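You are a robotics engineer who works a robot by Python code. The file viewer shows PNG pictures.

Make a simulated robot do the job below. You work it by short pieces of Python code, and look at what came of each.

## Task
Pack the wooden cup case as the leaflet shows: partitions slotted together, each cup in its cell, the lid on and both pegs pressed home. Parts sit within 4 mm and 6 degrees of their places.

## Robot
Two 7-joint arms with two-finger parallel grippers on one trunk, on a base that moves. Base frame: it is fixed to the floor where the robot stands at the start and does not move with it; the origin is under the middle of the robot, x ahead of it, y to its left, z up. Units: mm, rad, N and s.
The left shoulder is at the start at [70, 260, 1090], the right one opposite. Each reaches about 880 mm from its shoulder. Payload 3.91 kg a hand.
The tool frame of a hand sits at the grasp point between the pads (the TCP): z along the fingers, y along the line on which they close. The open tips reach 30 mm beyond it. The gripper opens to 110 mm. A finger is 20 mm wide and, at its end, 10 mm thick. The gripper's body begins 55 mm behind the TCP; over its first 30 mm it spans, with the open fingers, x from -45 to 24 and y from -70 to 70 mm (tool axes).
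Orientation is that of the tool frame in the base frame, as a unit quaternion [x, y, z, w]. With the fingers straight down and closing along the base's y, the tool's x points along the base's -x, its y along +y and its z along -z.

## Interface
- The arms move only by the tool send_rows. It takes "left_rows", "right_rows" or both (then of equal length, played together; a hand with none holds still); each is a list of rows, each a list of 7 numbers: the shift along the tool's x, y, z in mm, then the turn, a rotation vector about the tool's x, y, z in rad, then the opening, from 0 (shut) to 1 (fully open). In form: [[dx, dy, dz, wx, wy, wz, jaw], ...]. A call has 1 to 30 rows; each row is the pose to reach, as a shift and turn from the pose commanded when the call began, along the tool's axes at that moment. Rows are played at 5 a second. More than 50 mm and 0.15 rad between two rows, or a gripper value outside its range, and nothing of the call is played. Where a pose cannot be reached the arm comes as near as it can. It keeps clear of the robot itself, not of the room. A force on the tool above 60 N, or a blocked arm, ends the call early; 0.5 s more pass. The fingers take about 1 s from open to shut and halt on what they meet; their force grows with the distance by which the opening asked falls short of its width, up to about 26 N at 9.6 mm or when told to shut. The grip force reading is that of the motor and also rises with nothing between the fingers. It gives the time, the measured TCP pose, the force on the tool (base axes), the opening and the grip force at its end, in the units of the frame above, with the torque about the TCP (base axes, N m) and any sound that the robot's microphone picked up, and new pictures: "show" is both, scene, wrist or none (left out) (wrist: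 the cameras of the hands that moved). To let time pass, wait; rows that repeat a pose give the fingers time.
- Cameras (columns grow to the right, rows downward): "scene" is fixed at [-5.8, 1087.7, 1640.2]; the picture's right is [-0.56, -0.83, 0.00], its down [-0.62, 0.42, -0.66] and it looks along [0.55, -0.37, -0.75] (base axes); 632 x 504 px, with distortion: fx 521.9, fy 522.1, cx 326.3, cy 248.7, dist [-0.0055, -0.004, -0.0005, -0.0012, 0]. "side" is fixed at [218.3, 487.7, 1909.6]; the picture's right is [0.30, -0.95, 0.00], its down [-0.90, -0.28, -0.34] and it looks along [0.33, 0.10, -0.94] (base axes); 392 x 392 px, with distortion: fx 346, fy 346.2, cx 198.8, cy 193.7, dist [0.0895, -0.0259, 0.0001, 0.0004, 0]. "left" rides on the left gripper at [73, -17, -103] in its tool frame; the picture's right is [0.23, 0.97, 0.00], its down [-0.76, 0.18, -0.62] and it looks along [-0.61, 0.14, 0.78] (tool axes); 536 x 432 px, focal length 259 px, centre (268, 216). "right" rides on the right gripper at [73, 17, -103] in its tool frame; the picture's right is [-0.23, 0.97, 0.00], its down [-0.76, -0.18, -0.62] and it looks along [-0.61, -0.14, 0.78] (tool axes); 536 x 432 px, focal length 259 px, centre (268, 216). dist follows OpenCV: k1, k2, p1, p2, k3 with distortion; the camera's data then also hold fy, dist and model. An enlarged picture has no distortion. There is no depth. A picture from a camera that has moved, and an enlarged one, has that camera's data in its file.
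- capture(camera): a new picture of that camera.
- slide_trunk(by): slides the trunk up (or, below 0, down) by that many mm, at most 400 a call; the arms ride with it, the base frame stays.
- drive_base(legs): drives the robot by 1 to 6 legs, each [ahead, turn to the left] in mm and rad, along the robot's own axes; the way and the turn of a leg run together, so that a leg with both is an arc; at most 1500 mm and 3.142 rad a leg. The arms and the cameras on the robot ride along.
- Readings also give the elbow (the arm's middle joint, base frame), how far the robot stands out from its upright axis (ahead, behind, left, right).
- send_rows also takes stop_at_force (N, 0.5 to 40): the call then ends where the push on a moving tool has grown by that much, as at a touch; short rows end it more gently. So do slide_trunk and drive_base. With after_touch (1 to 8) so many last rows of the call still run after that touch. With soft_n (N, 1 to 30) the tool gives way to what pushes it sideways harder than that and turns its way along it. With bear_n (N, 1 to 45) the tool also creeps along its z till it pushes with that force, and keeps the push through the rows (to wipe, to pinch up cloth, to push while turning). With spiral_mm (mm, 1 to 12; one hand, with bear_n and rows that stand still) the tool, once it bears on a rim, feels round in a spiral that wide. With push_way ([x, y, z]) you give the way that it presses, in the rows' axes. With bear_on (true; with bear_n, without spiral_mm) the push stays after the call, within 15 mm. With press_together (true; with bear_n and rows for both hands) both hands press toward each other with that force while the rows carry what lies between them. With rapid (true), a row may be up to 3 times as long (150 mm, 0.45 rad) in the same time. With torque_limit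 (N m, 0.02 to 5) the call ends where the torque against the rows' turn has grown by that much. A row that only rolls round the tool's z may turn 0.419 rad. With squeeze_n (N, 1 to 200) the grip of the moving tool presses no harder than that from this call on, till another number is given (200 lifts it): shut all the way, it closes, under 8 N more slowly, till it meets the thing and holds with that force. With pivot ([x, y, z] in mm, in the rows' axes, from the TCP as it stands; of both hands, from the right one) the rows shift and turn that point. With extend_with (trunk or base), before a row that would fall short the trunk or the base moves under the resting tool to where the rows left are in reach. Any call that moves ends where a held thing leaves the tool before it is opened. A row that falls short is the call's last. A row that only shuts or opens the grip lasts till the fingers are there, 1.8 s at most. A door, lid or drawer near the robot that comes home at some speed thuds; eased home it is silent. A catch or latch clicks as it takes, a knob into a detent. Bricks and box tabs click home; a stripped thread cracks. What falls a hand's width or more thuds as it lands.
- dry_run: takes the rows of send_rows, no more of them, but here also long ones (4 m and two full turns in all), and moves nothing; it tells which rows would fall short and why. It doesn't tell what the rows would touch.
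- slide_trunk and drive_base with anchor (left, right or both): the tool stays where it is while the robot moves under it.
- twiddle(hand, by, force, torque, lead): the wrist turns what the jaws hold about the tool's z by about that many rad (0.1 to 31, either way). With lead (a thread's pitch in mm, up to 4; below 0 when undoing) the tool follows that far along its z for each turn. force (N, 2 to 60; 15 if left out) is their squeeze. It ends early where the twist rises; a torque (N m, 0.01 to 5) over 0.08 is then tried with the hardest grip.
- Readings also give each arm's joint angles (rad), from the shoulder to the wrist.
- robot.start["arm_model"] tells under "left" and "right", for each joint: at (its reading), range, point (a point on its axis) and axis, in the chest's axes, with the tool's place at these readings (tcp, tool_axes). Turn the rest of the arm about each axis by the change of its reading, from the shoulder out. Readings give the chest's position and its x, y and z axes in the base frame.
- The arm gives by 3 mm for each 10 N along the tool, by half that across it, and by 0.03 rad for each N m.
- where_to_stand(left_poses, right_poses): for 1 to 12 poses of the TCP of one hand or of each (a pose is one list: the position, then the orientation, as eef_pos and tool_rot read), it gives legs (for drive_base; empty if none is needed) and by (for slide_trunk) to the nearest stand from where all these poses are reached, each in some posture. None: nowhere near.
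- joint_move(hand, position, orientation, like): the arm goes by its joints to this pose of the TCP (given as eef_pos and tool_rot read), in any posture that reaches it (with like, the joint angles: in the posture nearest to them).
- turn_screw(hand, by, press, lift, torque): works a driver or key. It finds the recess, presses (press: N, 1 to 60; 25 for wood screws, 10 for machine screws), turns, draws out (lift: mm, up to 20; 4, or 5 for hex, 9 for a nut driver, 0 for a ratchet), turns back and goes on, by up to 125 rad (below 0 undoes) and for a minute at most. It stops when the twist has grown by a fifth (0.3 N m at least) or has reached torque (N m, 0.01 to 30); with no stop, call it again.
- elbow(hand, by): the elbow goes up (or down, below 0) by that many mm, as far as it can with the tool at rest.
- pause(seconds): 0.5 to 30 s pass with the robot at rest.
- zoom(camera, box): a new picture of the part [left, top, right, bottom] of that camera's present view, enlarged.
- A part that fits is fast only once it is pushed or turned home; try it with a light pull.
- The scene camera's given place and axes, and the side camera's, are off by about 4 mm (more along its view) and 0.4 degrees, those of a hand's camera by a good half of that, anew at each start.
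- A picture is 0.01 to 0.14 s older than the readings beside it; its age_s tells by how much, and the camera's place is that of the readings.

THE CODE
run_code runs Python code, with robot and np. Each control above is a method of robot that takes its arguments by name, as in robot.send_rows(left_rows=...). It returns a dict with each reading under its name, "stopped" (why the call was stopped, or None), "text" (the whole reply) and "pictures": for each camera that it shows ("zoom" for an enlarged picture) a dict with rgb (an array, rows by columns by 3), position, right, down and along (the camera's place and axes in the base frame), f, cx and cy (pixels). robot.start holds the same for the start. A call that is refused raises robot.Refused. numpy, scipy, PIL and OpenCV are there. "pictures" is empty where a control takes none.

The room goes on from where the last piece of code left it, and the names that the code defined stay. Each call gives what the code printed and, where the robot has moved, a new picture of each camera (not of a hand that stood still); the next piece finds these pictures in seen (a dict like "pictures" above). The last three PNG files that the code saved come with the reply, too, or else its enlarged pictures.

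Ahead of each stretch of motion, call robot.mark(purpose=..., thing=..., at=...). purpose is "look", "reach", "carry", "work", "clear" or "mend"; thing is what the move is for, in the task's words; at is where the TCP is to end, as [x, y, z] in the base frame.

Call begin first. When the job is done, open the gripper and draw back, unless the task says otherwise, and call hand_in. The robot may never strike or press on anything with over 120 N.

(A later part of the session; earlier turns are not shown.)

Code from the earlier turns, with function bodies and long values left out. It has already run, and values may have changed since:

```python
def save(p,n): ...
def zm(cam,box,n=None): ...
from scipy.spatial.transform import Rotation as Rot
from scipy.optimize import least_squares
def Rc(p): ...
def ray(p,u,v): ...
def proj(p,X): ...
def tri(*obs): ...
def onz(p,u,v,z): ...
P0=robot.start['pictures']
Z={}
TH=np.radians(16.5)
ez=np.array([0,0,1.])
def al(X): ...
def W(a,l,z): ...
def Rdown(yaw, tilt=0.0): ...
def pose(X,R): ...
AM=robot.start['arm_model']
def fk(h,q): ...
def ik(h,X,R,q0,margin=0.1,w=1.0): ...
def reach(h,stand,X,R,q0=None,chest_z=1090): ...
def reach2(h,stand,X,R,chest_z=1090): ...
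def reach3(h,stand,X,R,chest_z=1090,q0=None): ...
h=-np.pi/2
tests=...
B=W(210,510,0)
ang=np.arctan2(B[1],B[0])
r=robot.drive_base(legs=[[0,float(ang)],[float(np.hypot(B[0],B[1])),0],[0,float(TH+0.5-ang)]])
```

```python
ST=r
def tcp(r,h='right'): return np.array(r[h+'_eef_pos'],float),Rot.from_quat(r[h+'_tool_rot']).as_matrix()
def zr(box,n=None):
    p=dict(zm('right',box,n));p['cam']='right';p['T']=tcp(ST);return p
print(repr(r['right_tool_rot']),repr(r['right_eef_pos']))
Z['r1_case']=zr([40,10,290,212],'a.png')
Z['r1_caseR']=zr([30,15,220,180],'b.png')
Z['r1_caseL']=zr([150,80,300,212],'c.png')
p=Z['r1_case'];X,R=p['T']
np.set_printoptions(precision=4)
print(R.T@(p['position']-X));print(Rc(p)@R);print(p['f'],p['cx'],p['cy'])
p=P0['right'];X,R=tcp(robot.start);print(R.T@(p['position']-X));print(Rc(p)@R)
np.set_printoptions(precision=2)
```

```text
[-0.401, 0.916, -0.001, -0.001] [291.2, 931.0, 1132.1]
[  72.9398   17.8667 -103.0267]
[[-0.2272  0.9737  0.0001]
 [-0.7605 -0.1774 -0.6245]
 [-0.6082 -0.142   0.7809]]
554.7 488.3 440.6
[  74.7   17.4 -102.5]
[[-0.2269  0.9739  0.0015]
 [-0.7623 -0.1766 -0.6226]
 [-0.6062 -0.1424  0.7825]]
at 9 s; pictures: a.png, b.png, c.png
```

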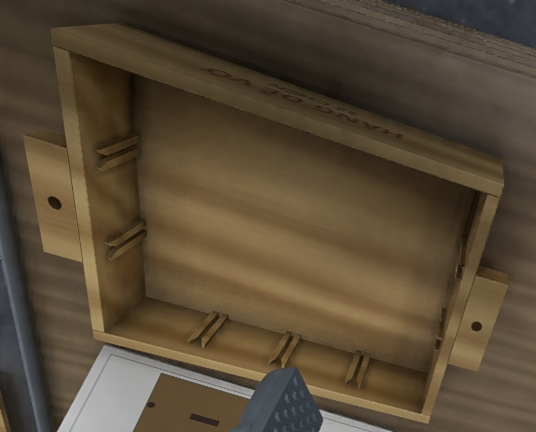

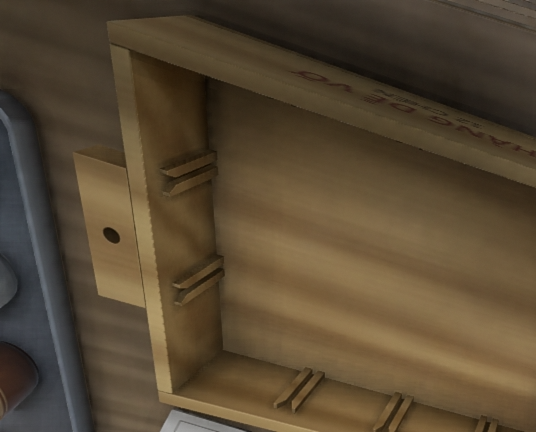

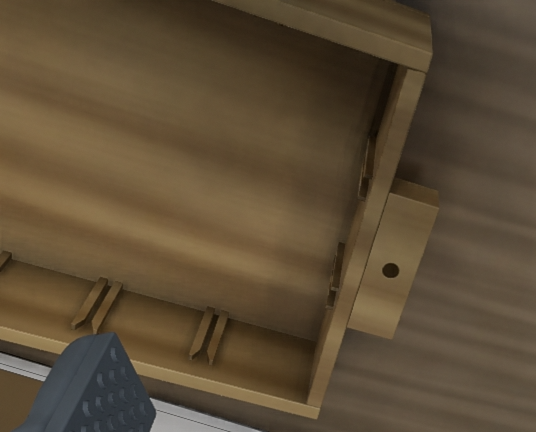

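```python
from scipy.spatial.transform import Slerp
LOG=[]
def sync():
    global CX,CR
    CX,CR=tcp(ST)
JAW=1.0
def mkrows(wps,v=45.,w=0.135,blend=0.0,ease=True):
    """wps: list of (X,R,jaw_mm or None). Smooth path from commanded pose."""
    Xs=[CX]+[np.asarray(p[0],float) for p in wps];Rs=[CR]+[p[1] for p in wps]
    Js=[JAW]
    for p in wps: Js.append(Js[-1] if p[2] is None else p[2]/110.)
    t=[0.]
    for i in range(1,len(Xs)):
        vv=wps[i-1][3] if len(wps[i-1])>3 else v
        d=np.linalg.norm(Xs[i]-Xs[i-1])/vv;a=Rot.from_matrix(Rs[i]@Rs[i-1].T).magnitude()/w
        t.append(t[-1]+max(d,a,0.3))
    t=np.array(t);sl=Slerp(t,Rot.from_matrix(np.array(Rs)));Xs=np.array(Xs)
    Tt=t[-1];b=blend if blend else (0.6 if ease else 0.0)
    n=int(np.ceil(Tt+2*b-1e-6));rows=[];poses=[]
    for k in range(1,n+1):
        s=-b+(Tt+2*b)*k/n
        ss=np.clip(s+np.linspace(-b,b,9),0,Tt) if k<n else np.array([Tt])
        X=np.array([np.interp(ss,t,Xs[:,i]).mean() for i in range(3)]);R=sl(ss).mean().as_matrix();j=float(np.interp(ss,t,Js).mean())
        rows.append([*map(float,CR.T@(X-CX)),*map(float,Rot.from_matrix(CR.T@R).as_rotvec()),min(1.,max(0.,j))]);poses.append((X,R))
    return rows,poses
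def rep(r,tag=''):
    X,R=tcp(r)
    print(tag,'t',r['clock'],'stop',r['stopped'],'alz',al(X),'err',X-CX,'rot mrad',1000*Rot.from_matrix(R@CR.T).as_rotvec(),'F',r['right_force'],'Tq',r['right_ft_torque'],'w',r['right_gripper_width'],r['right_finger_force'],'q',np.array(r['right_joint angles']))
def send(rows,**kw):
    global ST,CX,CR,JAW
    r=robot.send_rows(right_rows=rows,**kw);ST=r
    l=rows[-1];CX=CX+CR@np.array(l[:3]);CR=CR@Rot.from_rotvec(l[3:6]).as_matrix();JAW=l[6]
    LOG.append((CX.copy(),CR.copy(),r['text']))
    rep(r)
    extra=[x for x in r['text'].split('\n') if not x.startswith(('clock','left_','right_','trunk travel','robot x','stands out','chest'))]
    if extra: print('   ',extra)
    if r['stopped'] or 'bear_n' in kw or 'soft_n' in kw: sync()
    return r
def go(wps,v=45.,w=0.135,blend=0.,ease=True,dry=True,**kw):
    rows,ps=mkrows(wps,v,w,blend,ease)
    assert len(rows)<=30,len(rows)
    if dry:
        d=robot.dry_run(right_rows=rows)
        global DRY;DRY=d
        if 'short' in d['text'] and 'no row' not in d['text'].lower(): print('DRY:',d['text']);raise RuntimeError('dry')
    return send(rows,**kw)
r=robot.slide_trunk(by=60);ST=r;sync();print(CX)
wp=[(W(655,700,1030),Rdown(TH-np.pi/2),80)]
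rows,_=mkrows(wp);print(len(rows));d=robot.dry_run(right_rows=rows);print(d)
```

```text
[ 289.9  930.6 1193.1]
17
{'stopped': None, 'text': 'every row is in reach', 'every row is in reach': '', 'pictures': {}}
at 10 s; pictures: scene, right, left, side
```

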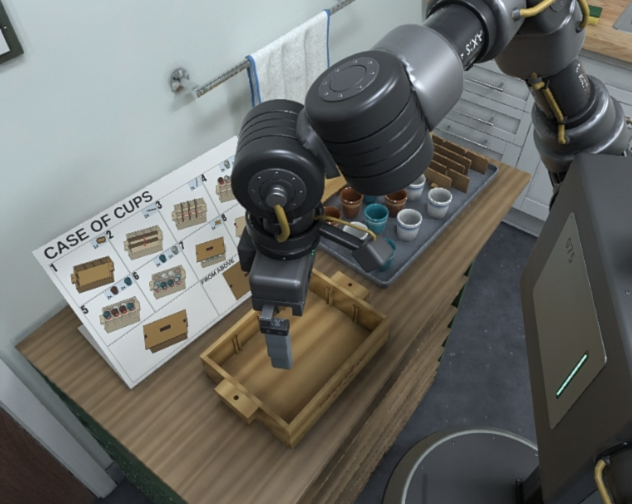

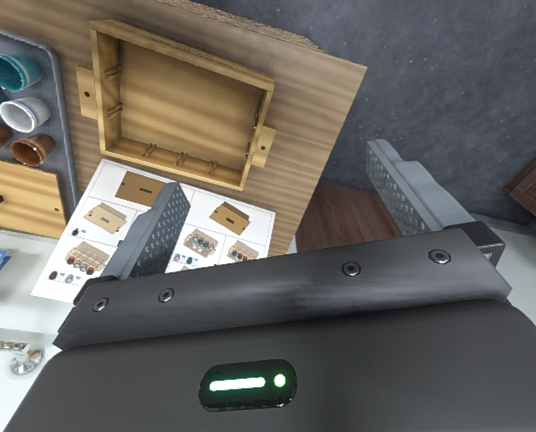

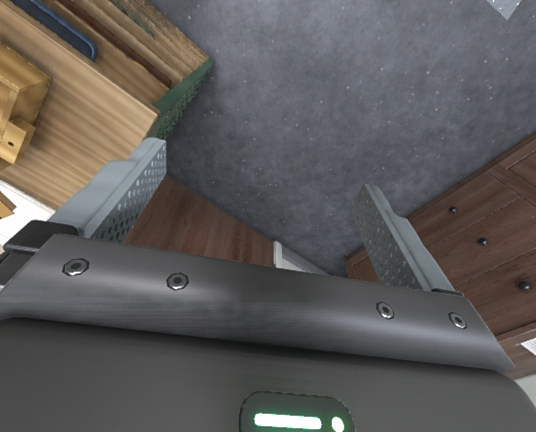

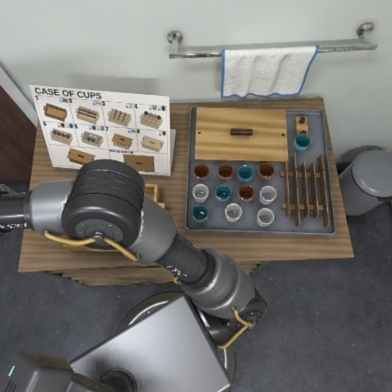

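```python
def go(wps,v=45.,w=0.135,blend=0.,ease=True,dry=True,**kw):
    rows,ps=mkrows(wps,v,w,blend,ease)
    assert len(rows)<=30,len(rows)
    if dry:
        d=robot.dry_run(right_rows=rows)
        if 'every row is in reach' not in d['text']: print('DRY:',d['text']);raise RuntimeError('dry')
    return send(rows,**kw)
VIEWS={}
def snap(name,boxes=()):
    p=dict(robot.capture(camera='right')['pictures']['right']);p['cam']='right';p['T']=tcp(ST);p['C']=(CX.copy(),CR.copy());p['view']=name;VIEWS[name]=p
    X,R=p['T'];print('cam in tool',R.T@(p['position']-X),'in cmd',CR.T@(p['position']-CX))
    return p
Z['r2_case']=zr([60,10,290,200]);snap('r2')
go([(W(650,775,1030),Rdown(TH-np.pi/2),110)])
snap('r3')
```

```text
cam in tool [  71.7    16.81 -102.37] in cmd [  71.7    16.81 -102.37]
 t 13.9 stop None alz [ 650.94  776.5  1029.4 ] err [ 0.48  1.7  -0.6 ] rot mrad [-1.6   1.2  -4.19] F [-0.8, -0.5, -0.7] Tq [0.04, 0.03, 0.02] w 109.7 0.1 q [ 2.12 -0.04 -1.97  1.47 -1.21  0.58 -1.09]
    ["right joints allow a turn about the tool's z of: [4.189, -2.269]"]
cam in tool [  73.14   16.51 -103.41] in cmd [  74.69   17.93 -102.7 ]
at 14 s; pictures: scene, right, side, 045_zoom.png
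```

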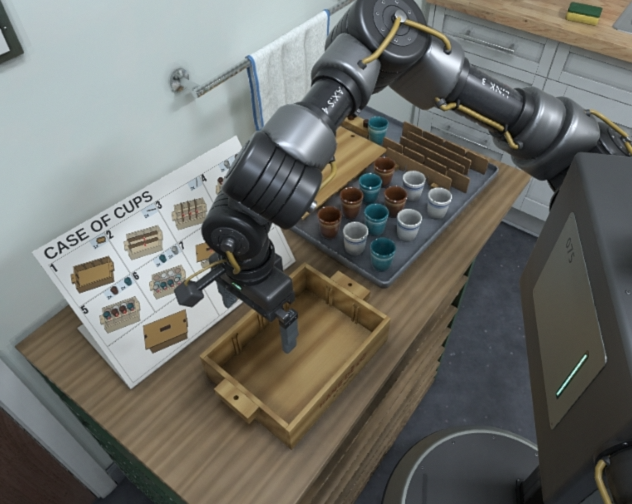

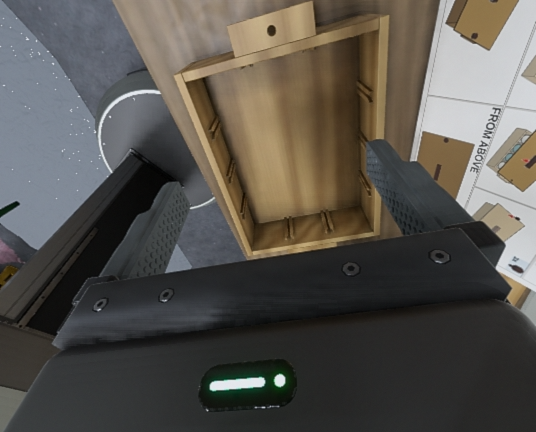

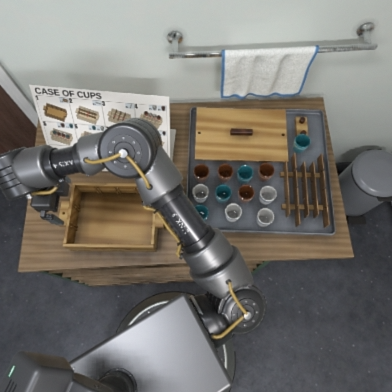

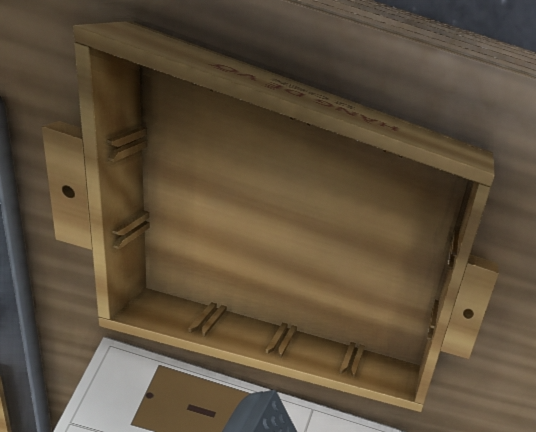

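```python
Z['r3_case']=zr([130,0,450,265],'a.png')
Z['r3_a']=zr([165,0,405,150],'b.png')
Z['r3_b']=zr([205,130,395,270],'c.png')
```

```text
at 14 s; pictures: a.png, b.png, c.png
```

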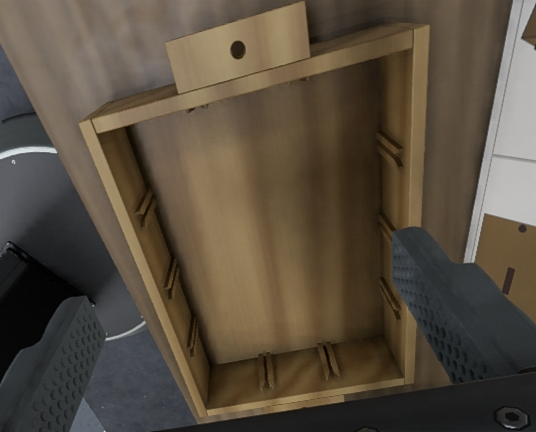

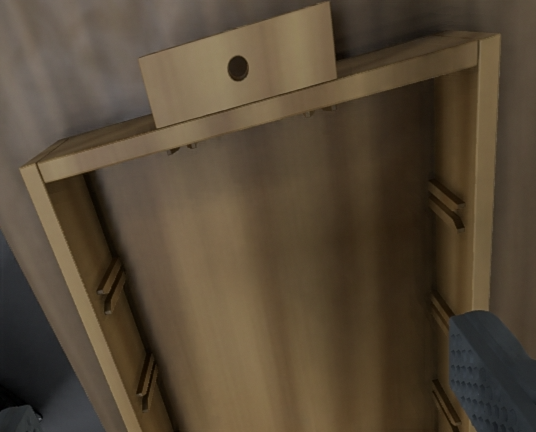

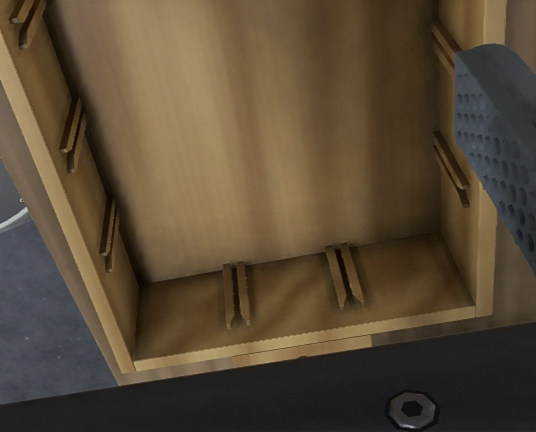

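```python
go([(W(775,385,1010),Rdown(TH-0.62*np.pi),110)])
snap('r4')
Z['r4_cups']=zr([130,0,450,265],'a.png')
```

```text
t 16.6 stop None alz [ 776.05  384.11 1010.5 ] err [ 1.26 -0.56  0.5 ] rot mrad [ 0.13  2.83 -2.93] F [0.0, 0.3, -0.3] Tq [0.0, 0.02, 0.02] w 109.7 0.0 q [ 2.38  0.97 -2.27  2.08 -1.37  0.37 -1.23]
    ["right joints allow a turn about the tool's z of: [4.189, -1.745]"]
cam in tool [  73.21   17.26 -103.26] in cmd [  72.73   19.07 -103.7 ]
at 17 s; pictures: scene, right, side, a.png
```

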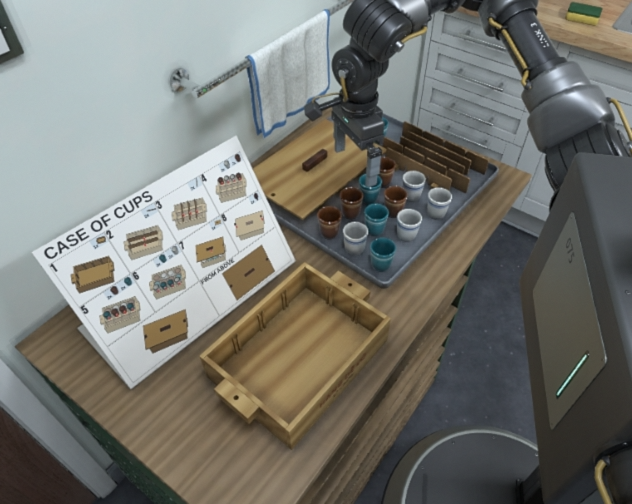

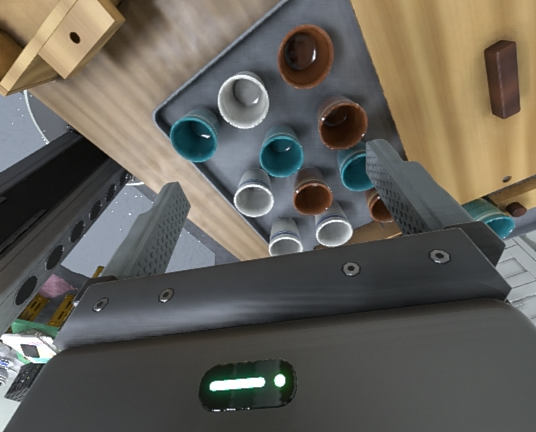

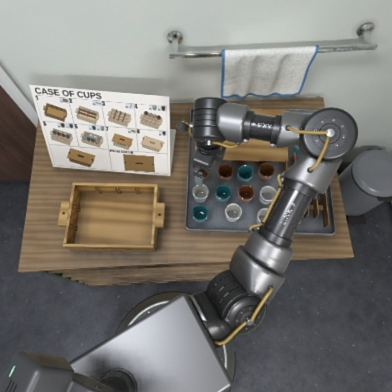

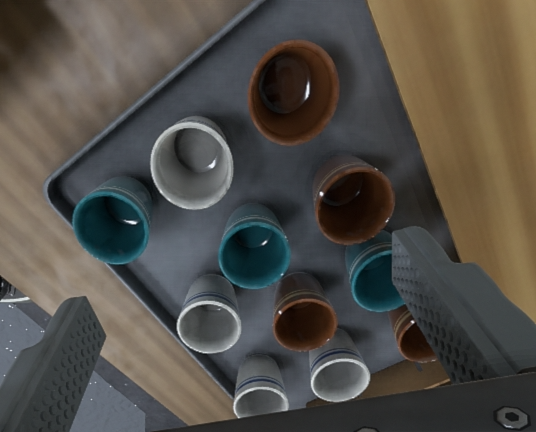

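```python
Z['r4_lug']=zr([0,0,150,120]);Z['r4_lid']=zr([400,20,536,240]);Z['r4_c1']=zr([160,15,380,190]);Z['r4_c2']=zr([220,120,400,265])
go([(W(825,82,985),Rdown(TH-np.pi),110)])
snap('r5')
Z['r5_rack']=zr([130,0,450,265],'a.png')
```

```text
DRY: right hand would fall short: row 5, 6, 7, 8, 9, 10, 11 (row 5: joint 3, 5 at its end (1 is at the shoulder); short by 28.0 mm and 0.105 rad; another posture of the arm reaches the last pose; with extend_with the robot looks for a place from which the rows are in reach)
Traceback (most recent call last):
  File "code20", line 2, in <module>
    go([(W(825,82,985),Rdown(TH-np.pi),110)])
    ~~^^^^^^^^^^^^^^^^^^^^^^^^^^^^^^^^^^^^^^^
  File "code17", line 6, in go
    if 'every row is in reach' not in d['text']: print('DRY:',d['text']);raise RuntimeError('dry')
                                                                         ^^^^^^^^^^^^^^^^^^^^^^^^^
RuntimeError: dry
at 17 s; pictures: scene, side, 060_zoom.png, 061_zoom.png, 062_zoom.png
```

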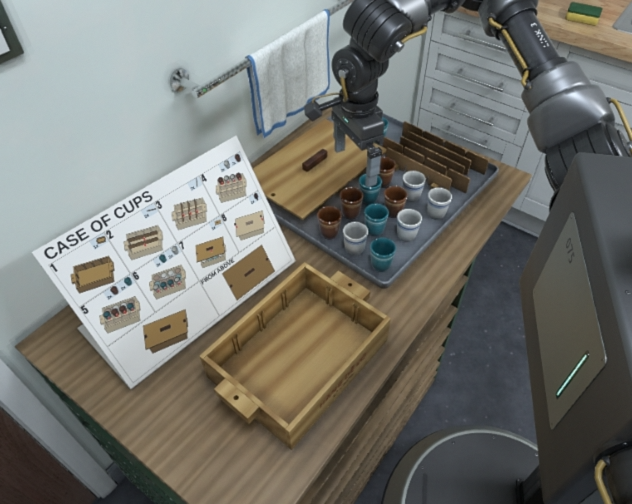

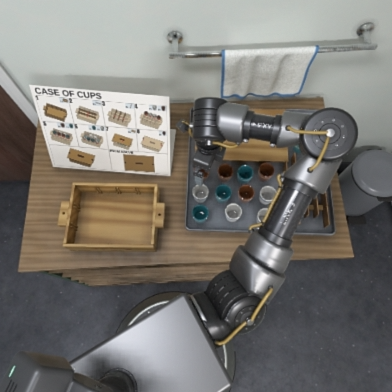

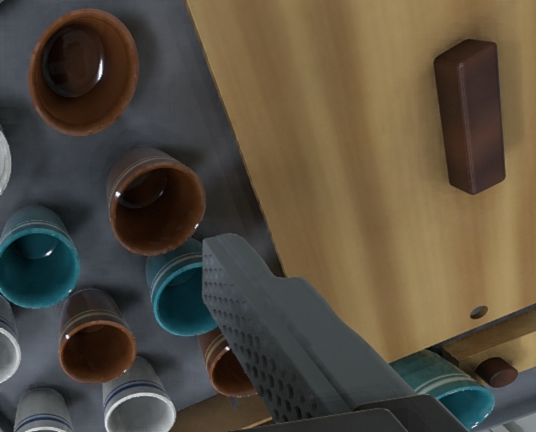

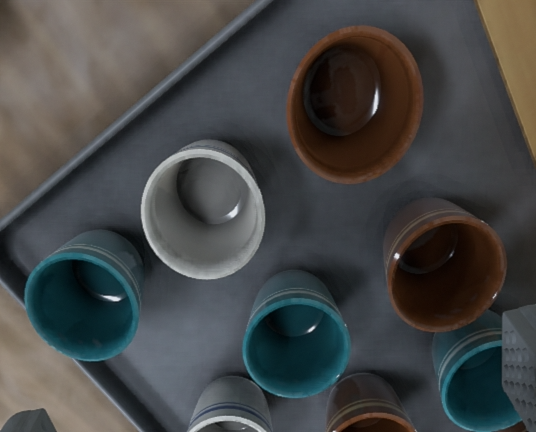

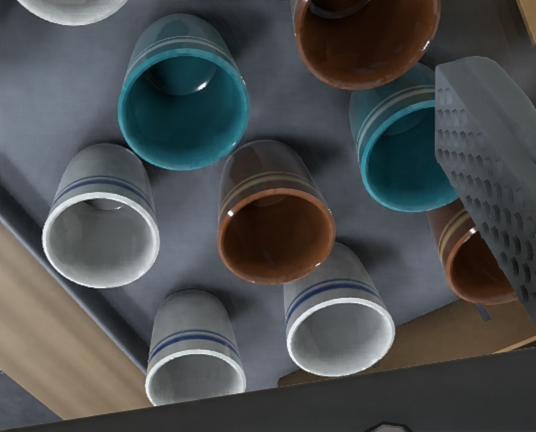

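```python
def chest(r=None):
    r=r or ST
    return np.array(r['chest position'],float),np.array(r['chest axes'],float).T
cP,cR=chest();print(cP,cR, ST['trunk travel left (down, up)'])
q=np.array(ST['right_joint angles']);x,rr,_,_=fk('right',q);print(cP+cR@x,ST['right_eef_pos'])
RG=np.array(AM['right']['range'])
def family(X,R,dz=0,j3s=np.arange(-2.5,-0.4,0.3),q0=None,show=True):
    Xl=cR.T@(X-cP-ez*dz);Rl=cR.T@R;out=[]
    for j3 in j3s:
        best=None
        for s0 in ([2.0,0.8,j3,1.5,-1.1,0.3,-1.],[2.4,0.3,j3,1.2,-0.8,0.9,-0.5]):
            def f(p):
                q=np.insert(p,2,j3);x,r,_,_=fk('right',q);return np.r_[x-Xl,300*Rot.from_matrix(r@Rl.T).as_rotvec()]
            s=least_squares(f,np.delete(np.array(s0),2),max_nfev=40,method='lm' )
            if np.linalg.norm(s.fun)<1:
                q=np.insert(s.x,2,j3);m=np.minimum(q-RG[:,0],RG[:,1]-q).min()
                if best is None or m>best[1]: best=(q,m)
                if m>0:break
        if best is not None:
            out.append(best)
            if show: print('   ',best[0],'m %.2f'%best[1],'elbow z %.0f'%(fk('right',best[0])[2][3][2]+cP[2]+dz))
    return out
for n,X,y in [('now',W(775,385,1010),-0.62*np.pi),('mid',W(790,240,950),-0.8*np.pi),('B hi',W(825,82,985),-np.pi),('B',W(775,82,825),-np.pi)]:
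    print(n);family(X,Rdown(TH+y))
```

```text
[  42.9  548.6 1149.7] [[ 0.68 -0.74  0.  ]
 [ 0.74  0.68  0.  ]
 [-0.   -0.    1.  ]] [-660.0, 280.0]
[ 632.38  586.35 1011.13] [635.0, 588.7, 1010.5]
now
    [ 2.5   0.88 -2.5   2.08 -1.19  0.4  -1.21] m 0.07 elbow z 1339
    [ 2.33  0.98 -2.2   2.07 -1.41  0.37 -1.24] m 0.06 elbow z 1297
    [ 2.14  1.03 -1.9   2.06 -1.59  0.33 -1.25] m -0.12 elbow z 1260
    [ 1.93  1.05 -1.6   2.04 -1.75  0.29 -1.26] m -0.28 elbow z 1226
    [ 1.73  1.03 -1.3   2.03 -1.91  0.25 -1.26] m -0.44 elbow z 1193
    [ 1.54  0.98 -1.    2.01 -2.08  0.21 -1.26] m -0.61 elbow z 1159
    [ 1.37  0.89 -0.7   2.   -2.28  0.16 -1.24] m -0.81 elbow z 1123
    [ 1.24  0.75 -0.4   1.97 -2.53  0.09 -1.2 ] m -1.07 elbow z 1085
mid
    [ 2.53  1.33 -2.5   1.99 -1.51  0.19 -1.09] m -0.04 elbow z 1225
    [ 2.31  1.37 -2.2   1.98 -1.61  0.16 -1.1 ] m -0.15 elbow z 1202
    [ 2.06  1.4  -1.9   1.97 -1.69  0.14 -1.11] m -0.22 elbow z 1186
    [ 1.81  1.4  -1.6   1.96 -1.75  0.12 -1.11] m -0.29 elbow z 1171
    [ 1.56  1.4  -1.3   1.96 -1.82  0.1  -1.11] m -0.35 elbow z 1157
    [ 1.32  1.38 -1.    1.95 -1.89  0.08 -1.12] m -0.43 elbow z 1141
    [ 1.1   1.33 -0.7   1.94 -1.99  0.04 -1.11] m -0.53 elbow z 1121
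    [ 0.91  1.25 -0.4   1.92 -2.14 -0.01 -1.1 ] m -0.68 elbow z 1092
B hi
    [ 2.81  1.51 -2.5   1.43 -1.89  0.01 -1.15] m -0.42 elbow z 1180
    [ 2.54  1.52 -2.2   1.42 -1.92 -0.01 -1.15] m -0.45 elbow z 1174
    [ 2.26  1.53 -1.9   1.41 -1.94 -0.03 -1.15] m -0.47 elbow z 1170
    [ 1.98  1.53 -1.6   1.41 -1.95 -0.04 -1.15] m -0.49 elbow z 1167
    [ 1.7   1.53 -1.3   1.4  -1.97 -0.06 -1.15] m -0.51 elbow z 1164
    [ 1.43  1.52 -1.    1.4  -1.99 -0.08 -1.14] m -0.53 elbow z 1160
    [ 1.16  1.51 -0.7   1.39 -2.03 -0.11 -1.14] m -0.56 elbow z 1154
    [ 0.93  1.48 -0.4   1.36 -2.09 -0.16 -1.13] m -0.62 elbow z 1143
B
    [ 2.65  1.84 -2.5   1.63 -1.72 -0.23 -1.11] m -0.26 elbow z 1063
    [ 3.78  2.43 -2.2   1.36 -3.41 -0.86 -0.35] m -1.95 elbow z 943
    [ 1.71  1.7  -1.9   1.69 -1.39 -0.04 -1.04] m 0.08 elbow z 1136
    [ 1.34  1.69 -1.6   1.71 -1.31 -0.01 -1.02] m 0.15 elbow z 1152
    [ 0.97  1.7  -1.3   1.72 -1.24  0.03 -1.  ] m 0.22 elbow z 1167
    [ 1.84  0.76 -1.    4.9  -0.85 -0.32  3.04] m -2.38 elbow z 1244
    [ 0.08  1.82 -0.7   1.76 -0.93  0.14 -0.9 ] m 0.53 elbow z 1225
    [ 3.32  1.97 -0.4   5.17 -1.93  2.88 -1.42] m -2.65 elbow z 1010
at 17 s; pictures: none, as the robot has not moved
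```

```python
m=AM['right'];AX=np.array(m['axis']);AX/=np.linalg.norm(AX,axis=1)[:,None];PT=np.array(m['point']);AT=np.array(m['at']);TC=np.array(m['tcp']);TA=np.array(m['tool_axes']).T
KK=[np.array([[0,-a[2],a[1]],[a[2],0,-a[0]],[-a[1],a[0],0]]) for a in AX];K2=[k@k for k in KK];I3=np.eye(3)
def fkj(q):
    R=I3;t=np.zeros(3);P=np.empty((7,3));A=np.empty((7,3))
    for i in range(7):
        P[i]=R@PT[i]+t;A[i]=R@AX[i];d=q[i]-AT[i]
        Ri=I3+np.sin(d)*KK[i]+(1-np.cos(d))*K2[i]
        t=R@(PT[i]-Ri@PT[i])+t;R=R@Ri
    x=R@TC+t
    return x,R@TA,np.vstack([np.cross(A,x-P).T,300*A.T])
def rv(M):
    v=0.5*np.array([M[2,1]-M[1,2],M[0,2]-M[2,0],M[1,0]-M[0,1]]);s=np.linalg.norm(v);c=(np.trace(M)-1)/2
    return v*(np.arctan2(s,c)/s) if s>1e-9 else v
LO=RG[:,0].copy();HI=RG[:,1].copy();HI[1]=1.55;LO[3]=0.25
def ikA(Xl,Rl,q0=None):
    q=np.array([2.3,0.5,-2.1,1.4,-1.0,0.6,-1.]) if q0 is None else q0.copy()
    for it in range(45):
        x,R,J=fkj(q);e=np.r_[Xl-x,300*rv(Rl@R.T)]
        g=np.exp(-(q-LO)/0.1)-np.exp(-(HI-q)/0.1);Hh=(np.exp(-(q-LO)/0.1)+np.exp(-(HI-q)/0.1))/0.1
        g=np.clip(g,-20,20);Hh=np.clip(Hh,0,200)
        dq=np.linalg.solve(J.T@J+np.diag(20*Hh+(300 if it<8 else 10)),J.T@e+20*g)
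        n=np.abs(dq).max();q=q+dq*min(1,0.4/n)
        if n<2e-3:break
    x,R,J=fkj(q);e=np.linalg.norm(np.r_[Xl-x,300*rv(Rl@R.T)])
    return q,e,np.minimum(q-LO,HI-q).min()
def evalst(stand,cz,tests):
    a,l,hd=stand;Rb=Rot.from_euler('z',TH+hd).as_matrix();c=W(a,l,cz);o={}
    for k,(X,y,tl) in tests.items():
        q,e,mg=ikA(Rb.T@(X-c),Rb.T@Rdown(TH+y,tl));o[k]=mg-(e/100 if e>1.5 else 0)
    return o
h=-np.pi/2
tests={'E':(W(772,-10,825),2*h,0),'Eup':(W(772,-10,915),2*h,0),'w4':(W(666,195,935),2*h,0),'t3':(W(674,407,935),2*h,0),'t4':(W(915,56,935),2*h,0),
'nearL':(W(615,770,850),2*h,0),'nearLup':(W(615,770,935),2*h,0),'farL':(W(710,770,935),2*h,0),'lid':(W(981,265,835),h,0),'lidup':(W(981,265,915),h,0),'holeL':(W(662,841,890),2*h,0),'holeLT':(W(662,841,890),2*h,-0.35),'pegT':(W(1030,41,850),2*h,-0.35)}
import time;t0=time.time();res=[]
for l in (350,400,450,511,560):
  for hd in (0.1,0.2,0.3,0.4,0.54):
    for cz in (1150,1220,1290):
        o=evalst((205,l,hd),cz,tests);res.append((min(list(o.values())[:8]),l,hd,cz,o))
res.sort(key=lambda x:-x[0]);print(time.time()-t0)
for x in res[:14]: print(x[1:4],' '.join(f'{k}:{v:.2f}' for k,v in x[4].items()))
```

```text
11.144688606262207
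(560, 0.3, 1220) E:0.22 Eup:0.17 w4:0.12 t3:0.25 t4:0.11 nearL:0.12 nearLup:0.16 farL:0.17 lid:-0.08 lidup:0.02 holeL:-0.08 holeLT:-0.07 pegT:-0.63
(560, 0.3, 1290) E:0.32 Eup:0.21 w4:0.19 t3:0.33 t4:0.11 nearL:0.13 nearLup:0.13 farL:0.14 lid:-0.33 lidup:-0.06 holeL:-0.14 holeLT:-0.02 pegT:-0.86
(511, 0.4, 1290) E:0.18 Eup:0.04 w4:0.15 t3:0.30 t4:0.34 nearL:0.12 nearLup:0.12 farL:0.13 lid:0.05 lidup:0.29 holeL:-0.21 holeLT:0.02 pegT:-0.49
(560, 0.4, 1290) E:0.18 Eup:0.03 w4:-0.01 t3:0.26 t4:0.30 nearL:0.22 nearLup:0.25 farL:0.29 lid:0.00 lidup:0.24 holeL:0.04 holeLT:0.04 pegT:-0.86
(511, 0.3, 1150) E:0.19 Eup:0.01 w4:0.11 t3:0.26 t4:0.13 nearL:0.03 nearLup:0.04 farL:-0.01 lid:0.07 lidup:0.03 holeL:-0.45 holeLT:-0.28 pegT:0.05
(511, 0.3, 1220) E:0.23 Eup:0.18 w4:0.22 t3:0.30 t4:0.24 nearL:0.01 nearLup:0.02 farL:-0.02 lid:-0.03 lidup:0.08 holeL:-0.43 holeLT:-0.10 pegT:-0.15
(511, 0.4, 1220) E:0.07 Eup:-0.02 w4:0.08 t3:0.20 t4:0.22 nearL:0.12 nearLup:0.15 farL:0.16 lid:0.28 lidup:0.29 holeL:-0.13 holeLT:-0.10 pegT:0.15
(560, 0.3, 1150) E:0.17 Eup:-0.00 w4:-0.01 t3:0.20 t4:-0.02 nearL:0.15 nearLup:0.18 farL:0.18 lid:0.02 lidup:-0.04 holeL:-0.06 holeLT:-0.07 pegT:-0.25
(511, 0.3, 1290) E:0.32 Eup:0.21 w4:0.31 t3:0.37 t4:0.34 nearL:-0.01 nearLup:0.02 farL:-0.06 lid:-0.30 lidup:-0.02 holeL:-0.73 holeLT:-0.09 pegT:-0.65
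(560, 0.4, 1220) E:0.06 Eup:-0.03 w4:-0.06 t3:0.15 t4:0.20 nearL:0.25 nearLup:0.28 farL:0.31 lid:0.23 lidup:0.26 holeL:0.08 holeLT:0.03 pegT:-0.20
(450, 0.4, 1220) E:0.11 Eup:0.03 w4:0.11 t3:0.30 t4:0.24 nearL:-0.07 nearLup:-0.04 farL:-0.11 lid:0.28 lidup:0.30 holeL:-0.76 holeLT:-1.04 pegT:0.37
(560, 0.2, 1290) E:0.48 Eup:0.38 w4:0.33 t3:0.36 t4:-0.14 nearL:0.02 nearLup:0.04 farL:-0.03 lid:-0.64 lidup:-0.37 holeL:-0.71 holeLT:-0.05 pegT:-1.04
(560, 0.2, 1220) E:0.39 Eup:0.24 w4:0.22 t3:0.35 t4:-0.14 nearL:0.03 nearLup:0.05 farL:0.00 lid:-0.47 lidup:-0.31 holeL:-0.66 holeLT:-0.19 pegT:-0.67
(450, 0.4, 1150) E:0.04 Eup:-0.15 w4:0.05 t3:0.25 t4:0.13 nearL:-0.04 nearLup:-0.03 farL:-0.09 lid:0.30 lidup:0.22 holeL:-0.57 holeLT:-0.92 pegT:0.47
at 17 s; pictures: none, as the robot has not moved
```

```python
tests={'E':(W(772,-10,825),2*h,0),'Eup':(W(772,-10,915),2*h,0),'Bhi':(W(800,82,970),2*h,0),'Aup':(W(772,112,915),2*h,0),'LP':(W(630,689,915),h,0),'SP':(W(662,753,915),2*h,0),'SPd':(W(662,753,830),2*h,0),'w4':(W(666,195,935),2*h,0),'t3':(W(674,407,935),2*h,0),'t4':(W(915,56,935),2*h,0),'t4d':(W(915,56,845),2*h,0),
'nearL':(W(615,770,850),2*h,0),'farL':(W(710,770,935),2*h,0),'lid':(W(981,265,835),h,0),'holeL':(W(662,841,890),2*h,0),'pegT':(W(1030,41,850),2*h,-0.35)}
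for hd in (0.25,0.3,0.35,0.4):
    for cz in (1220,1270):
        o=evalst((196,511,hd),cz,tests);print(hd,cz,' '.join(f'{k}:{v:.2f}' for k,v in o.items()))
```

```text
0.25 1220 E:0.34 Eup:0.23 Bhi:0.19 Aup:0.27 LP:0.18 SP:-0.01 SPd:-0.04 w4:0.24 t3:0.37 t4:0.16 t4d:0.10 nearL:-0.06 farL:-0.13 lid:-0.32 holeL:-0.67 pegT:-0.50
0.25 1270 E:0.40 Eup:0.31 Bhi:0.26 Aup:0.35 LP:0.18 SP:-0.02 SPd:-0.10 w4:0.30 t3:0.40 t4:0.16 t4d:-0.02 nearL:-0.09 farL:-0.16 lid:-0.51 holeL:-0.86 pegT:-0.48
0.3 1220 E:0.26 Eup:0.19 Bhi:0.15 Aup:0.24 LP:0.20 SP:0.07 SPd:0.05 w4:0.20 t3:0.33 t4:0.23 t4d:0.24 nearL:0.01 farL:-0.04 lid:-0.17 holeL:-0.53 pegT:-0.48
0.3 1270 E:0.32 Eup:0.23 Bhi:0.24 Aup:0.34 LP:0.18 SP:0.05 SPd:0.01 w4:0.28 t3:0.38 t4:0.27 t4d:0.11 nearL:-0.01 farL:-0.06 lid:-0.35 holeL:-0.73 pegT:-0.41
0.35 1220 E:0.17 Eup:0.11 Bhi:0.11 Aup:0.21 LP:0.26 SP:0.14 SPd:0.11 w4:0.17 t3:0.28 t4:0.23 t4d:0.33 nearL:0.08 farL:0.06 lid:-0.01 holeL:-0.30 pegT:-0.14
0.35 1270 E:0.24 Eup:0.14 Bhi:0.21 Aup:0.26 LP:0.24 SP:0.12 SPd:0.07 w4:0.24 t3:0.35 t4:0.31 t4d:0.24 nearL:0.06 farL:0.04 lid:-0.16 holeL:-0.46 pegT:-0.65
0.4 1220 E:0.09 Eup:0.01 Bhi:0.05 Aup:0.15 LP:0.32 SP:0.22 SPd:0.18 w4:0.09 t3:0.23 t4:0.22 t4d:0.38 nearL:0.12 farL:0.15 lid:0.16 holeL:-0.14 pegT:0.03
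0.4 1270 E:0.16 Eup:0.05 Bhi:0.17 Aup:0.17 LP:0.30 SP:0.20 SPd:0.15 w4:0.15 t3:0.30 t4:0.30 t4d:0.32 nearL:0.10 farL:0.14 lid:0.00 holeL:-0.17 pegT:-0.25
at 17 s; pictures: none, as the robot has not moved
```

```python
r=robot.drive_base(legs=[[0,-0.19]]);r=robot.slide_trunk(by=100);ST=r;sync();print(r['robot x, y, heading'],r['robot x, y, heading'][2]-TH,r['chest position'],al(CX))
snap('r4b');Z['r4b_cups']=zr([130,0,450,265],'b.png');Z['r4b_lid']=zr([330,0,536,250])
go([(W(820,82,975),Rdown(TH-np.pi),110)])
snap('r5')
Z['r5_rack']=zr([130,0,450,265],'a.png')
```

```text
[42.1, 547.1, 0.639] 0.3510206734209356 [42.7, 548.2, 1249.0] [ 743.2   279.53 1109.9 ]
cam in tool [  73.66   17.27 -102.48] in cmd [  73.66   17.27 -102.48]
 t 22.0 stop None alz [820.37  83.75 974.8 ] err [-0.14  1.78 -0.2 ] rot mrad [-1.69 -2.27  7.13] F [-0.2, 0.8, -0.1] Tq [0.0, 0.0, 0.01] w 109.7 0.0 q [ 2.09  1.24 -2.36  1.49 -1.29  0.18 -1.01]
    ["right joints allow a turn about the tool's z of: [4.014, -1.92]"]
cam in tool [  70.79   18.25 -104.94] in cmd [  71.11   15.76 -104.9 ]
at 22 s; pictures: scene, right, left, side, b.png, a.png
```

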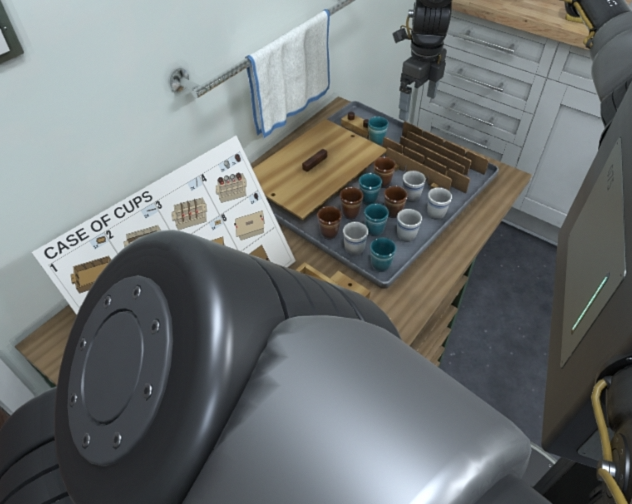

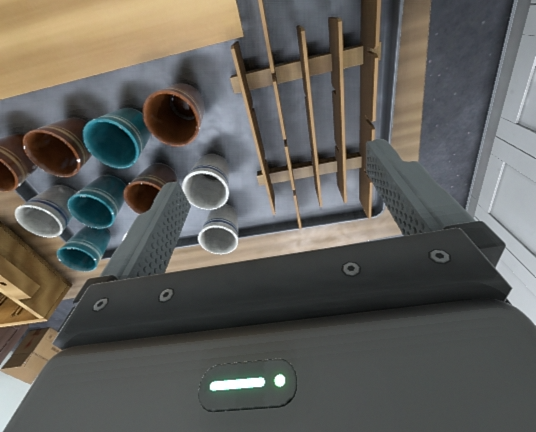

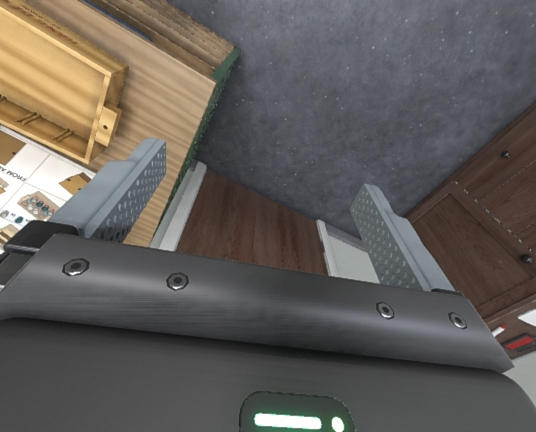

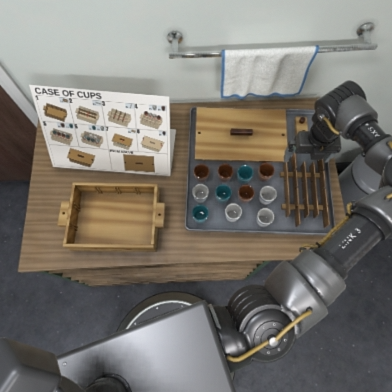

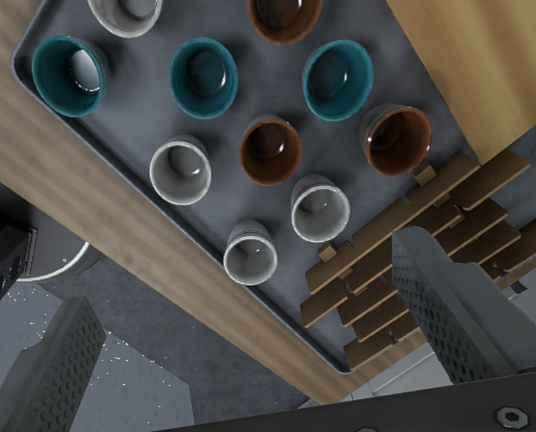

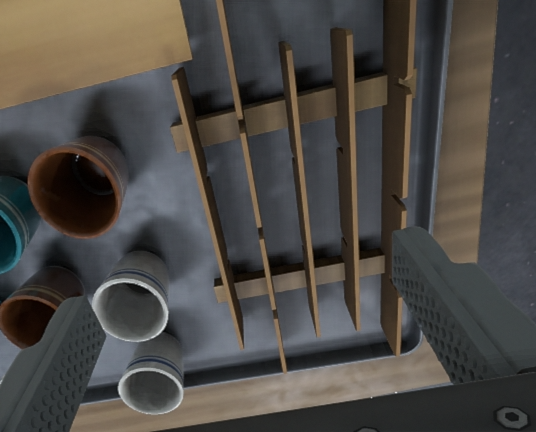

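```python
Z['r5_cups']=zr([0,70,250,280],'a.png');Z['r5_rk1']=zr([220,0,400,130],'b.png');Z['r5_rk2']=zr([235,110,395,240],'c.png')
Z['r5_lug']=zr([0,210,150,340])
for k,p in Z.items():
    if k.startswith('sc'): p['cam']='scene';p['view']='scene'
    elif k.startswith('si'): p['cam']='side';p['view']='side'
    elif k.startswith('l_'): p['cam']='left';p['view']='l0'
    elif k.startswith('r_'): p['cam']='right';p['view']='r0';p['T']=tcp(robot.start)
    else: p['view']=k.split('_')[0]
print([(k,p['view']) for k,p in Z.items()])
```

```text
[('sc_case', 'scene'), ('si_case', 'side'), ('l_case', 'l0'), ('l_cups', 'l0'), ('r_rack', 'r0'), ('sc_rack', 'scene'), ('si_rack', 'side'), ('sc_peg', 'scene'), ('si_peg', 'side'), ('sc_cups', 'scene'), ('si_cups', 'side'), ('sc_lid', 'scene'), ('si_lid', 'side'), ('sc_tab', 'scene'), ('si_tab', 'side'), ('l_tab', 'l0'), ('sc_ribR', 'scene'), ('sc_ribF', 'scene'), ('l_rib', 'l0'), ('r1_case', 'r1'), ('r1_caseR', 'r1'), ('r1_caseL', 'r1'), ('r2_case', 'r2'), ('r3_case', 'r3'), ('r3_a', 'r3'), ('r3_b', 'r3'), ('r4_cups', 'r4'), ('r4_lug', 'r4'), ('r4_lid', 'r4'), ('r4_c1', 'r4'), ('r4_c2', 'r4'), ('r4b_cups', 'r4b'), ('r4b_lid', 'r4b'), ('r5_rack', 'r5'), ('r5_cups', 'r5'), ('r5_rk1', 'r5'), ('r5_rk2', 'r5'), ('r5_lug', 'r5')]
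at 22 s; pictures: a.png, b.png, c.png
```

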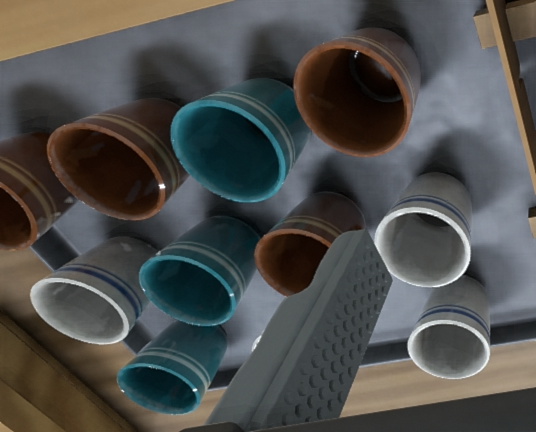

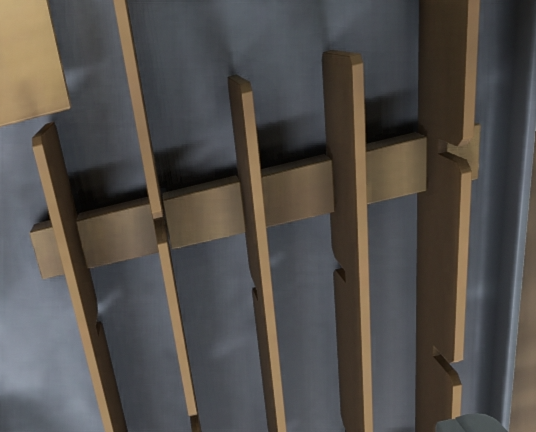

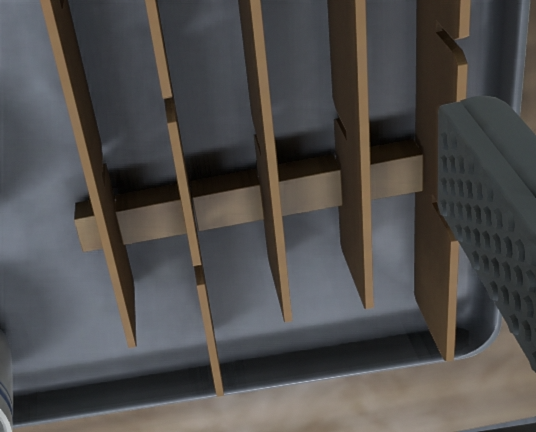

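```python
from scipy import ndimage as ndi
class Prob:
    def __init__(s): s.v={};s.pr={}
    def add(s,k,v,sig=None,mean=None):
        v=np.atleast_1d(np.array(v,float))
        s.v[k]=v
        if sig is not None: s.pr[k]=(v.copy() if mean is None else np.array(mean,float),np.array(sig,float)*np.ones_like(v))
    def solve(s,fun,free=None,loss='soft_l1',nfev=25):
        keys=[k for k in s.v if free is None or k in free];idx=np.cumsum([0]+[len(s.v[k]) for k in keys])
        def un(x):
            V=dict(s.v)
            for i,k in enumerate(keys):V[k]=x[idx[i]:idx[i+1]]
            return V
        def f(x):
            V=un(x);r=fun(V)
            if loss=='soft_l1': r=np.sign(r)*np.sqrt(2*(np.sqrt(1+r*r)-1))
            elif loss=='cauchy': r=np.sign(r)*np.sqrt(np.log1p(r*r))
            return np.concatenate([r]+[(V[k]-s.pr[k][0])/s.pr[k][1] for k in keys if k in s.pr])
        o=least_squares(f,np.concatenate([s.v[k] for k in keys]),x_scale='jac',max_nfev=nfev,diff_step=None)
        s.v=un(o.x)
        try:
            sd=np.sqrt(np.diag(np.linalg.pinv(o.jac.T@o.jac)));s.sd={k:sd[idx[i]:idx[i+1]] for i,k in enumerate(keys)}
        except Exception: pass
        return o
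G=Prob()
G.add('cam_scene',np.zeros(6),[4,4,6,7,7,7]);G.add('cam_side',np.zeros(6),[4,4,6,7,7,7]);G.add('cam_left',np.zeros(6),[2.5,2.5,3.5,4.5,4.5,4.5]);G.add('cam_right',np.zeros(6),[2.5,2.5,3.5,4.5,4.5,4.5])
VS=[.7,.7,.7,1.5,1.5,1.5]
for v in ['r0','r1','r2','r3','r4','r4b','r5']: G.add('v_'+v,np.zeros(6),VS)
def rodr(v):
    t=np.sqrt(v@v)
    if t<1e-12:return I3
    k=v/t;K=np.array([[0,-k[2],k[1]],[k[2],0,-k[0]],[-k[1],k[0],0]]);return I3+np.sin(t)*K+(1-np.cos(t))*K@K
def camfix(p,V):
    d=V['cam_'+p['cam']]+V.get('v_'+p['view'],0);R=Rc(p)
    return np.array(p['position'])+R.T@d[:3],rodr(d[3:]*1e-3)@R
def pj(p,X,V=None,cf=None):
    o,R=cf or camfix(p,V or G.v);c=(np.asarray(X)-o)@R.T
    return np.stack([p['cx']+p['f']*c[...,0]/c[...,2],p['cy']+p['f']*c[...,1]/c[...,2]],-1)
def fixed(p):
    o,R=camfix(p,G.v);q=dict(p);q['position']=o;q['right'],q['down'],q['along']=R;return q
OBS={
'holeL':[('sc_case',167,358),('si_case',37,189),('r1_case',476.5,326.5),('r1_caseL',391,270),('r2_case',468,314),('r3_a',238,67.5)],
'holeR':[('sc_ribR',433.5,178),('si_case',350.5,195),('l_rib',12,76.5),('r1_caseR',111.5,235.5),('r2_case',68,191.5)],
'FL':[('sc_case',76,256),('si_case',66,89),('r1_caseL',318,418),('r2_case',421,411),('r3_a',500,34)],
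'FR':[('sc_ribR',80,2),('si_case',343,93),('r1_caseR',160,402),('r2_case',99,326),('r3_b',492,316)],
'NR':[('sc_case',556,159),('si_case',331,303),('l_case',250,105),('r1_caseR',108,22),('r2_case',74,26),('r3_b',120,386)],
'NL':[('sc_case',302,445),('si_case',35,298),('r3_a',20,168),('r1_caseL',433,52)],
'b1':[('sc_cups',108.5,257),('si_cups',65,122),('r4_c1',355,105)],
'b2':[('sc_cups',191,185),('si_cups',160,120),('r4_c1',448,273),('r5_cups',107,170)],
't1':[('sc_cups',261,134),('si_cups',237,128),('r4b_cups',338,80),('r5_cups',230,151)],
'b3':[('sc_cups',314,70),('si_cups',319,118),('r4b_cups',398,141),('r5_cups',353,97)],
'w1':[('sc_cups',205.5,318),('si_cups',61.5,203),('r4_c1',203,213),('l_cups',431,258),('r5_cups',81,310)],
't2':[('sc_cups',283.5,249),('si_cups',150.5,205),('r4_c2',183,112),('l_cups',321,261),('r4b_cups',203,78),('r5_cups',187,290)],
'b4':[('sc_cups',355.5,181),('si_cups',240,205),('r4_c2',276,236),('l_cups',210,266),('r4b_cups',270,153),('r_rack',478,164)],
'w2':[('sc_cups',424,124),('si_cups',326.5,209),('r4_c2',340,337),('l_cups',104,268),('r4b_cups',320,214),('r5_cups',423,247),('r_rack',372,201)],
't3':[('sc_cups',309,379),('si_cups',60,285),('r4_c1',82,310),('l_cups',442,172),('r4b_cups',69,76),('r5_cups',158,389)],
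'w3':[('sc_cups',407,269),('si_cups',191,279),('r4_c2',101,239),('l_cups',267,186),('r4b_cups',180,174)],
'w4':[('sc_cups',520.5,188),('si_cups',316,298),('l_cups',98,175),('r4b_cups',250,259),('r5_cups',449,349),('r_rack',383,105)],
'lidholeR':[('sc_peg',228,293),('si_peg',82,208),('r4_lid',478.5,312)],
'peg2':[('sc_peg',326,191),('si_peg',204,194),('r4_lid',503,378)],
'lidNR':[('sc_peg',466,388),('si_peg',113,368),('r5_rk1',69,108),('r4b_cups',482,165)],
}
for k,o in OBS.items(): G.add('P'+k,tri(*[(Z[n],u,v) for n,u,v in o])[0])
def fpts(V):
    cf={};r=[]
    for k,o in OBS.items():
        for n,u,v in o:
            if n not in cf: cf[n]=camfix(Z[n],V)
            r.append(pj(Z[n],V['P'+k],cf=cf[n])-(u,v))
    return np.concatenate(r)/1.2
o=G.solve(fpts)
for k,o in OBS.items(): print(k,al(G.v['P'+k]),[(n,*np.round(pj(Z[n],G.v['P'+k])-(u,v),1).tolist()) for n,u,v in o if np.linalg.norm(pj(Z[n],G.v['P'+k])-(u,v))>2])
for k in G.v:
    if k[0]!='P':print(k,G.v[k],G.sd[k])
```

```text
holeL [666.27 836.84 838.02] []
holeR [665.93 532.58 837.41] []
FL [772.18 823.4  835.31] []
FR [770.99 545.35 836.96] []
NR [560.22 545.47 836.13] [('r3_b', 3.4, -11.1)]
NL [560.31 823.59 836.66] []
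b1 [826.73 399.04 827.21] []
b2 [828.99 316.55 825.74] []
t1 [823.98 249.54 825.02] []
b3 [834.47 177.52 825.07] []
w1 [752.3  400.85 824.88] []
t2 [751.32 325.18 825.67] [('r4_c2', -0.2, -2.2)]
b4 [752.33 248.02 824.69] [('r_rack', 0.8, -2.0)]
w2 [749.11 175.65 825.41] []
t3 [678.96 400.81 825.71] [('r4_c1', -0.2, -2.6)]
w3 [685.21 292.11 824.78] []
w4 [670.28 188.44 825.3 ] []
lidholeR [986.97 104.73 796.7 ] []
peg2 [994.55  32.05 800.94] []
lidNR [880.81  94.22 797.45] [('sc_peg', 5.9, -0.1)]
cam_scene [-0.28 -3.41  1.7  -0.64  0.58  0.65] [2.58 2.59 2.54 2.3  2.38 2.24]
cam_side [ 1.61 -2.32 -0.4  -0.3  -4.03 -1.96] [3.11 3.28 2.49 2.87 2.59 1.62]
cam_left [ 0.51 -2.26  2.46 -3.36 -1.25  2.85] [1.65 1.76 1.89 3.5  3.25 2.42]
cam_right [-2.36  0.51 -2.62 -3.02  0.3   1.22] [0.88 1.55 1.71 2.56 1.82 1.53]
v_r0 [ 0.07  0.24 -0.03  0.49 -0.4  -0.18] [0.67 0.65 0.68 1.4  1.33 1.42]
v_r1 [-0.11  0.   -0.33 -0.13  0.86 -0.7 ] [0.61 0.6  0.6  1.3  1.25 1.27]
v_r2 [-0.08 -0.03 -0.15 -0.17  0.35 -0.12] [0.62 0.62 0.63 1.28 1.24 1.32]
v_r3 [ 0.53 -0.94  0.25 -1.73 -0.99  0.2 ] [0.6  0.62 0.61 1.37 1.31 1.39]
v_r4 [-0.02  0.13  0.11  0.14 -0.35  0.04] [0.54 0.55 0.59 1.32 1.25 1.33]
v_r4b [-0.32  0.66  0.13  1.17  0.29  0.54] [0.57 0.59 0.63 1.29 1.27 1.37]
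v_r5 [-0.27 -0.02 -0.08 -0.1   0.27  0.35] [0.61 0.59 0.62 1.37 1.31 1.33]
at 22 s; pictures: none, as the robot has not moved
```

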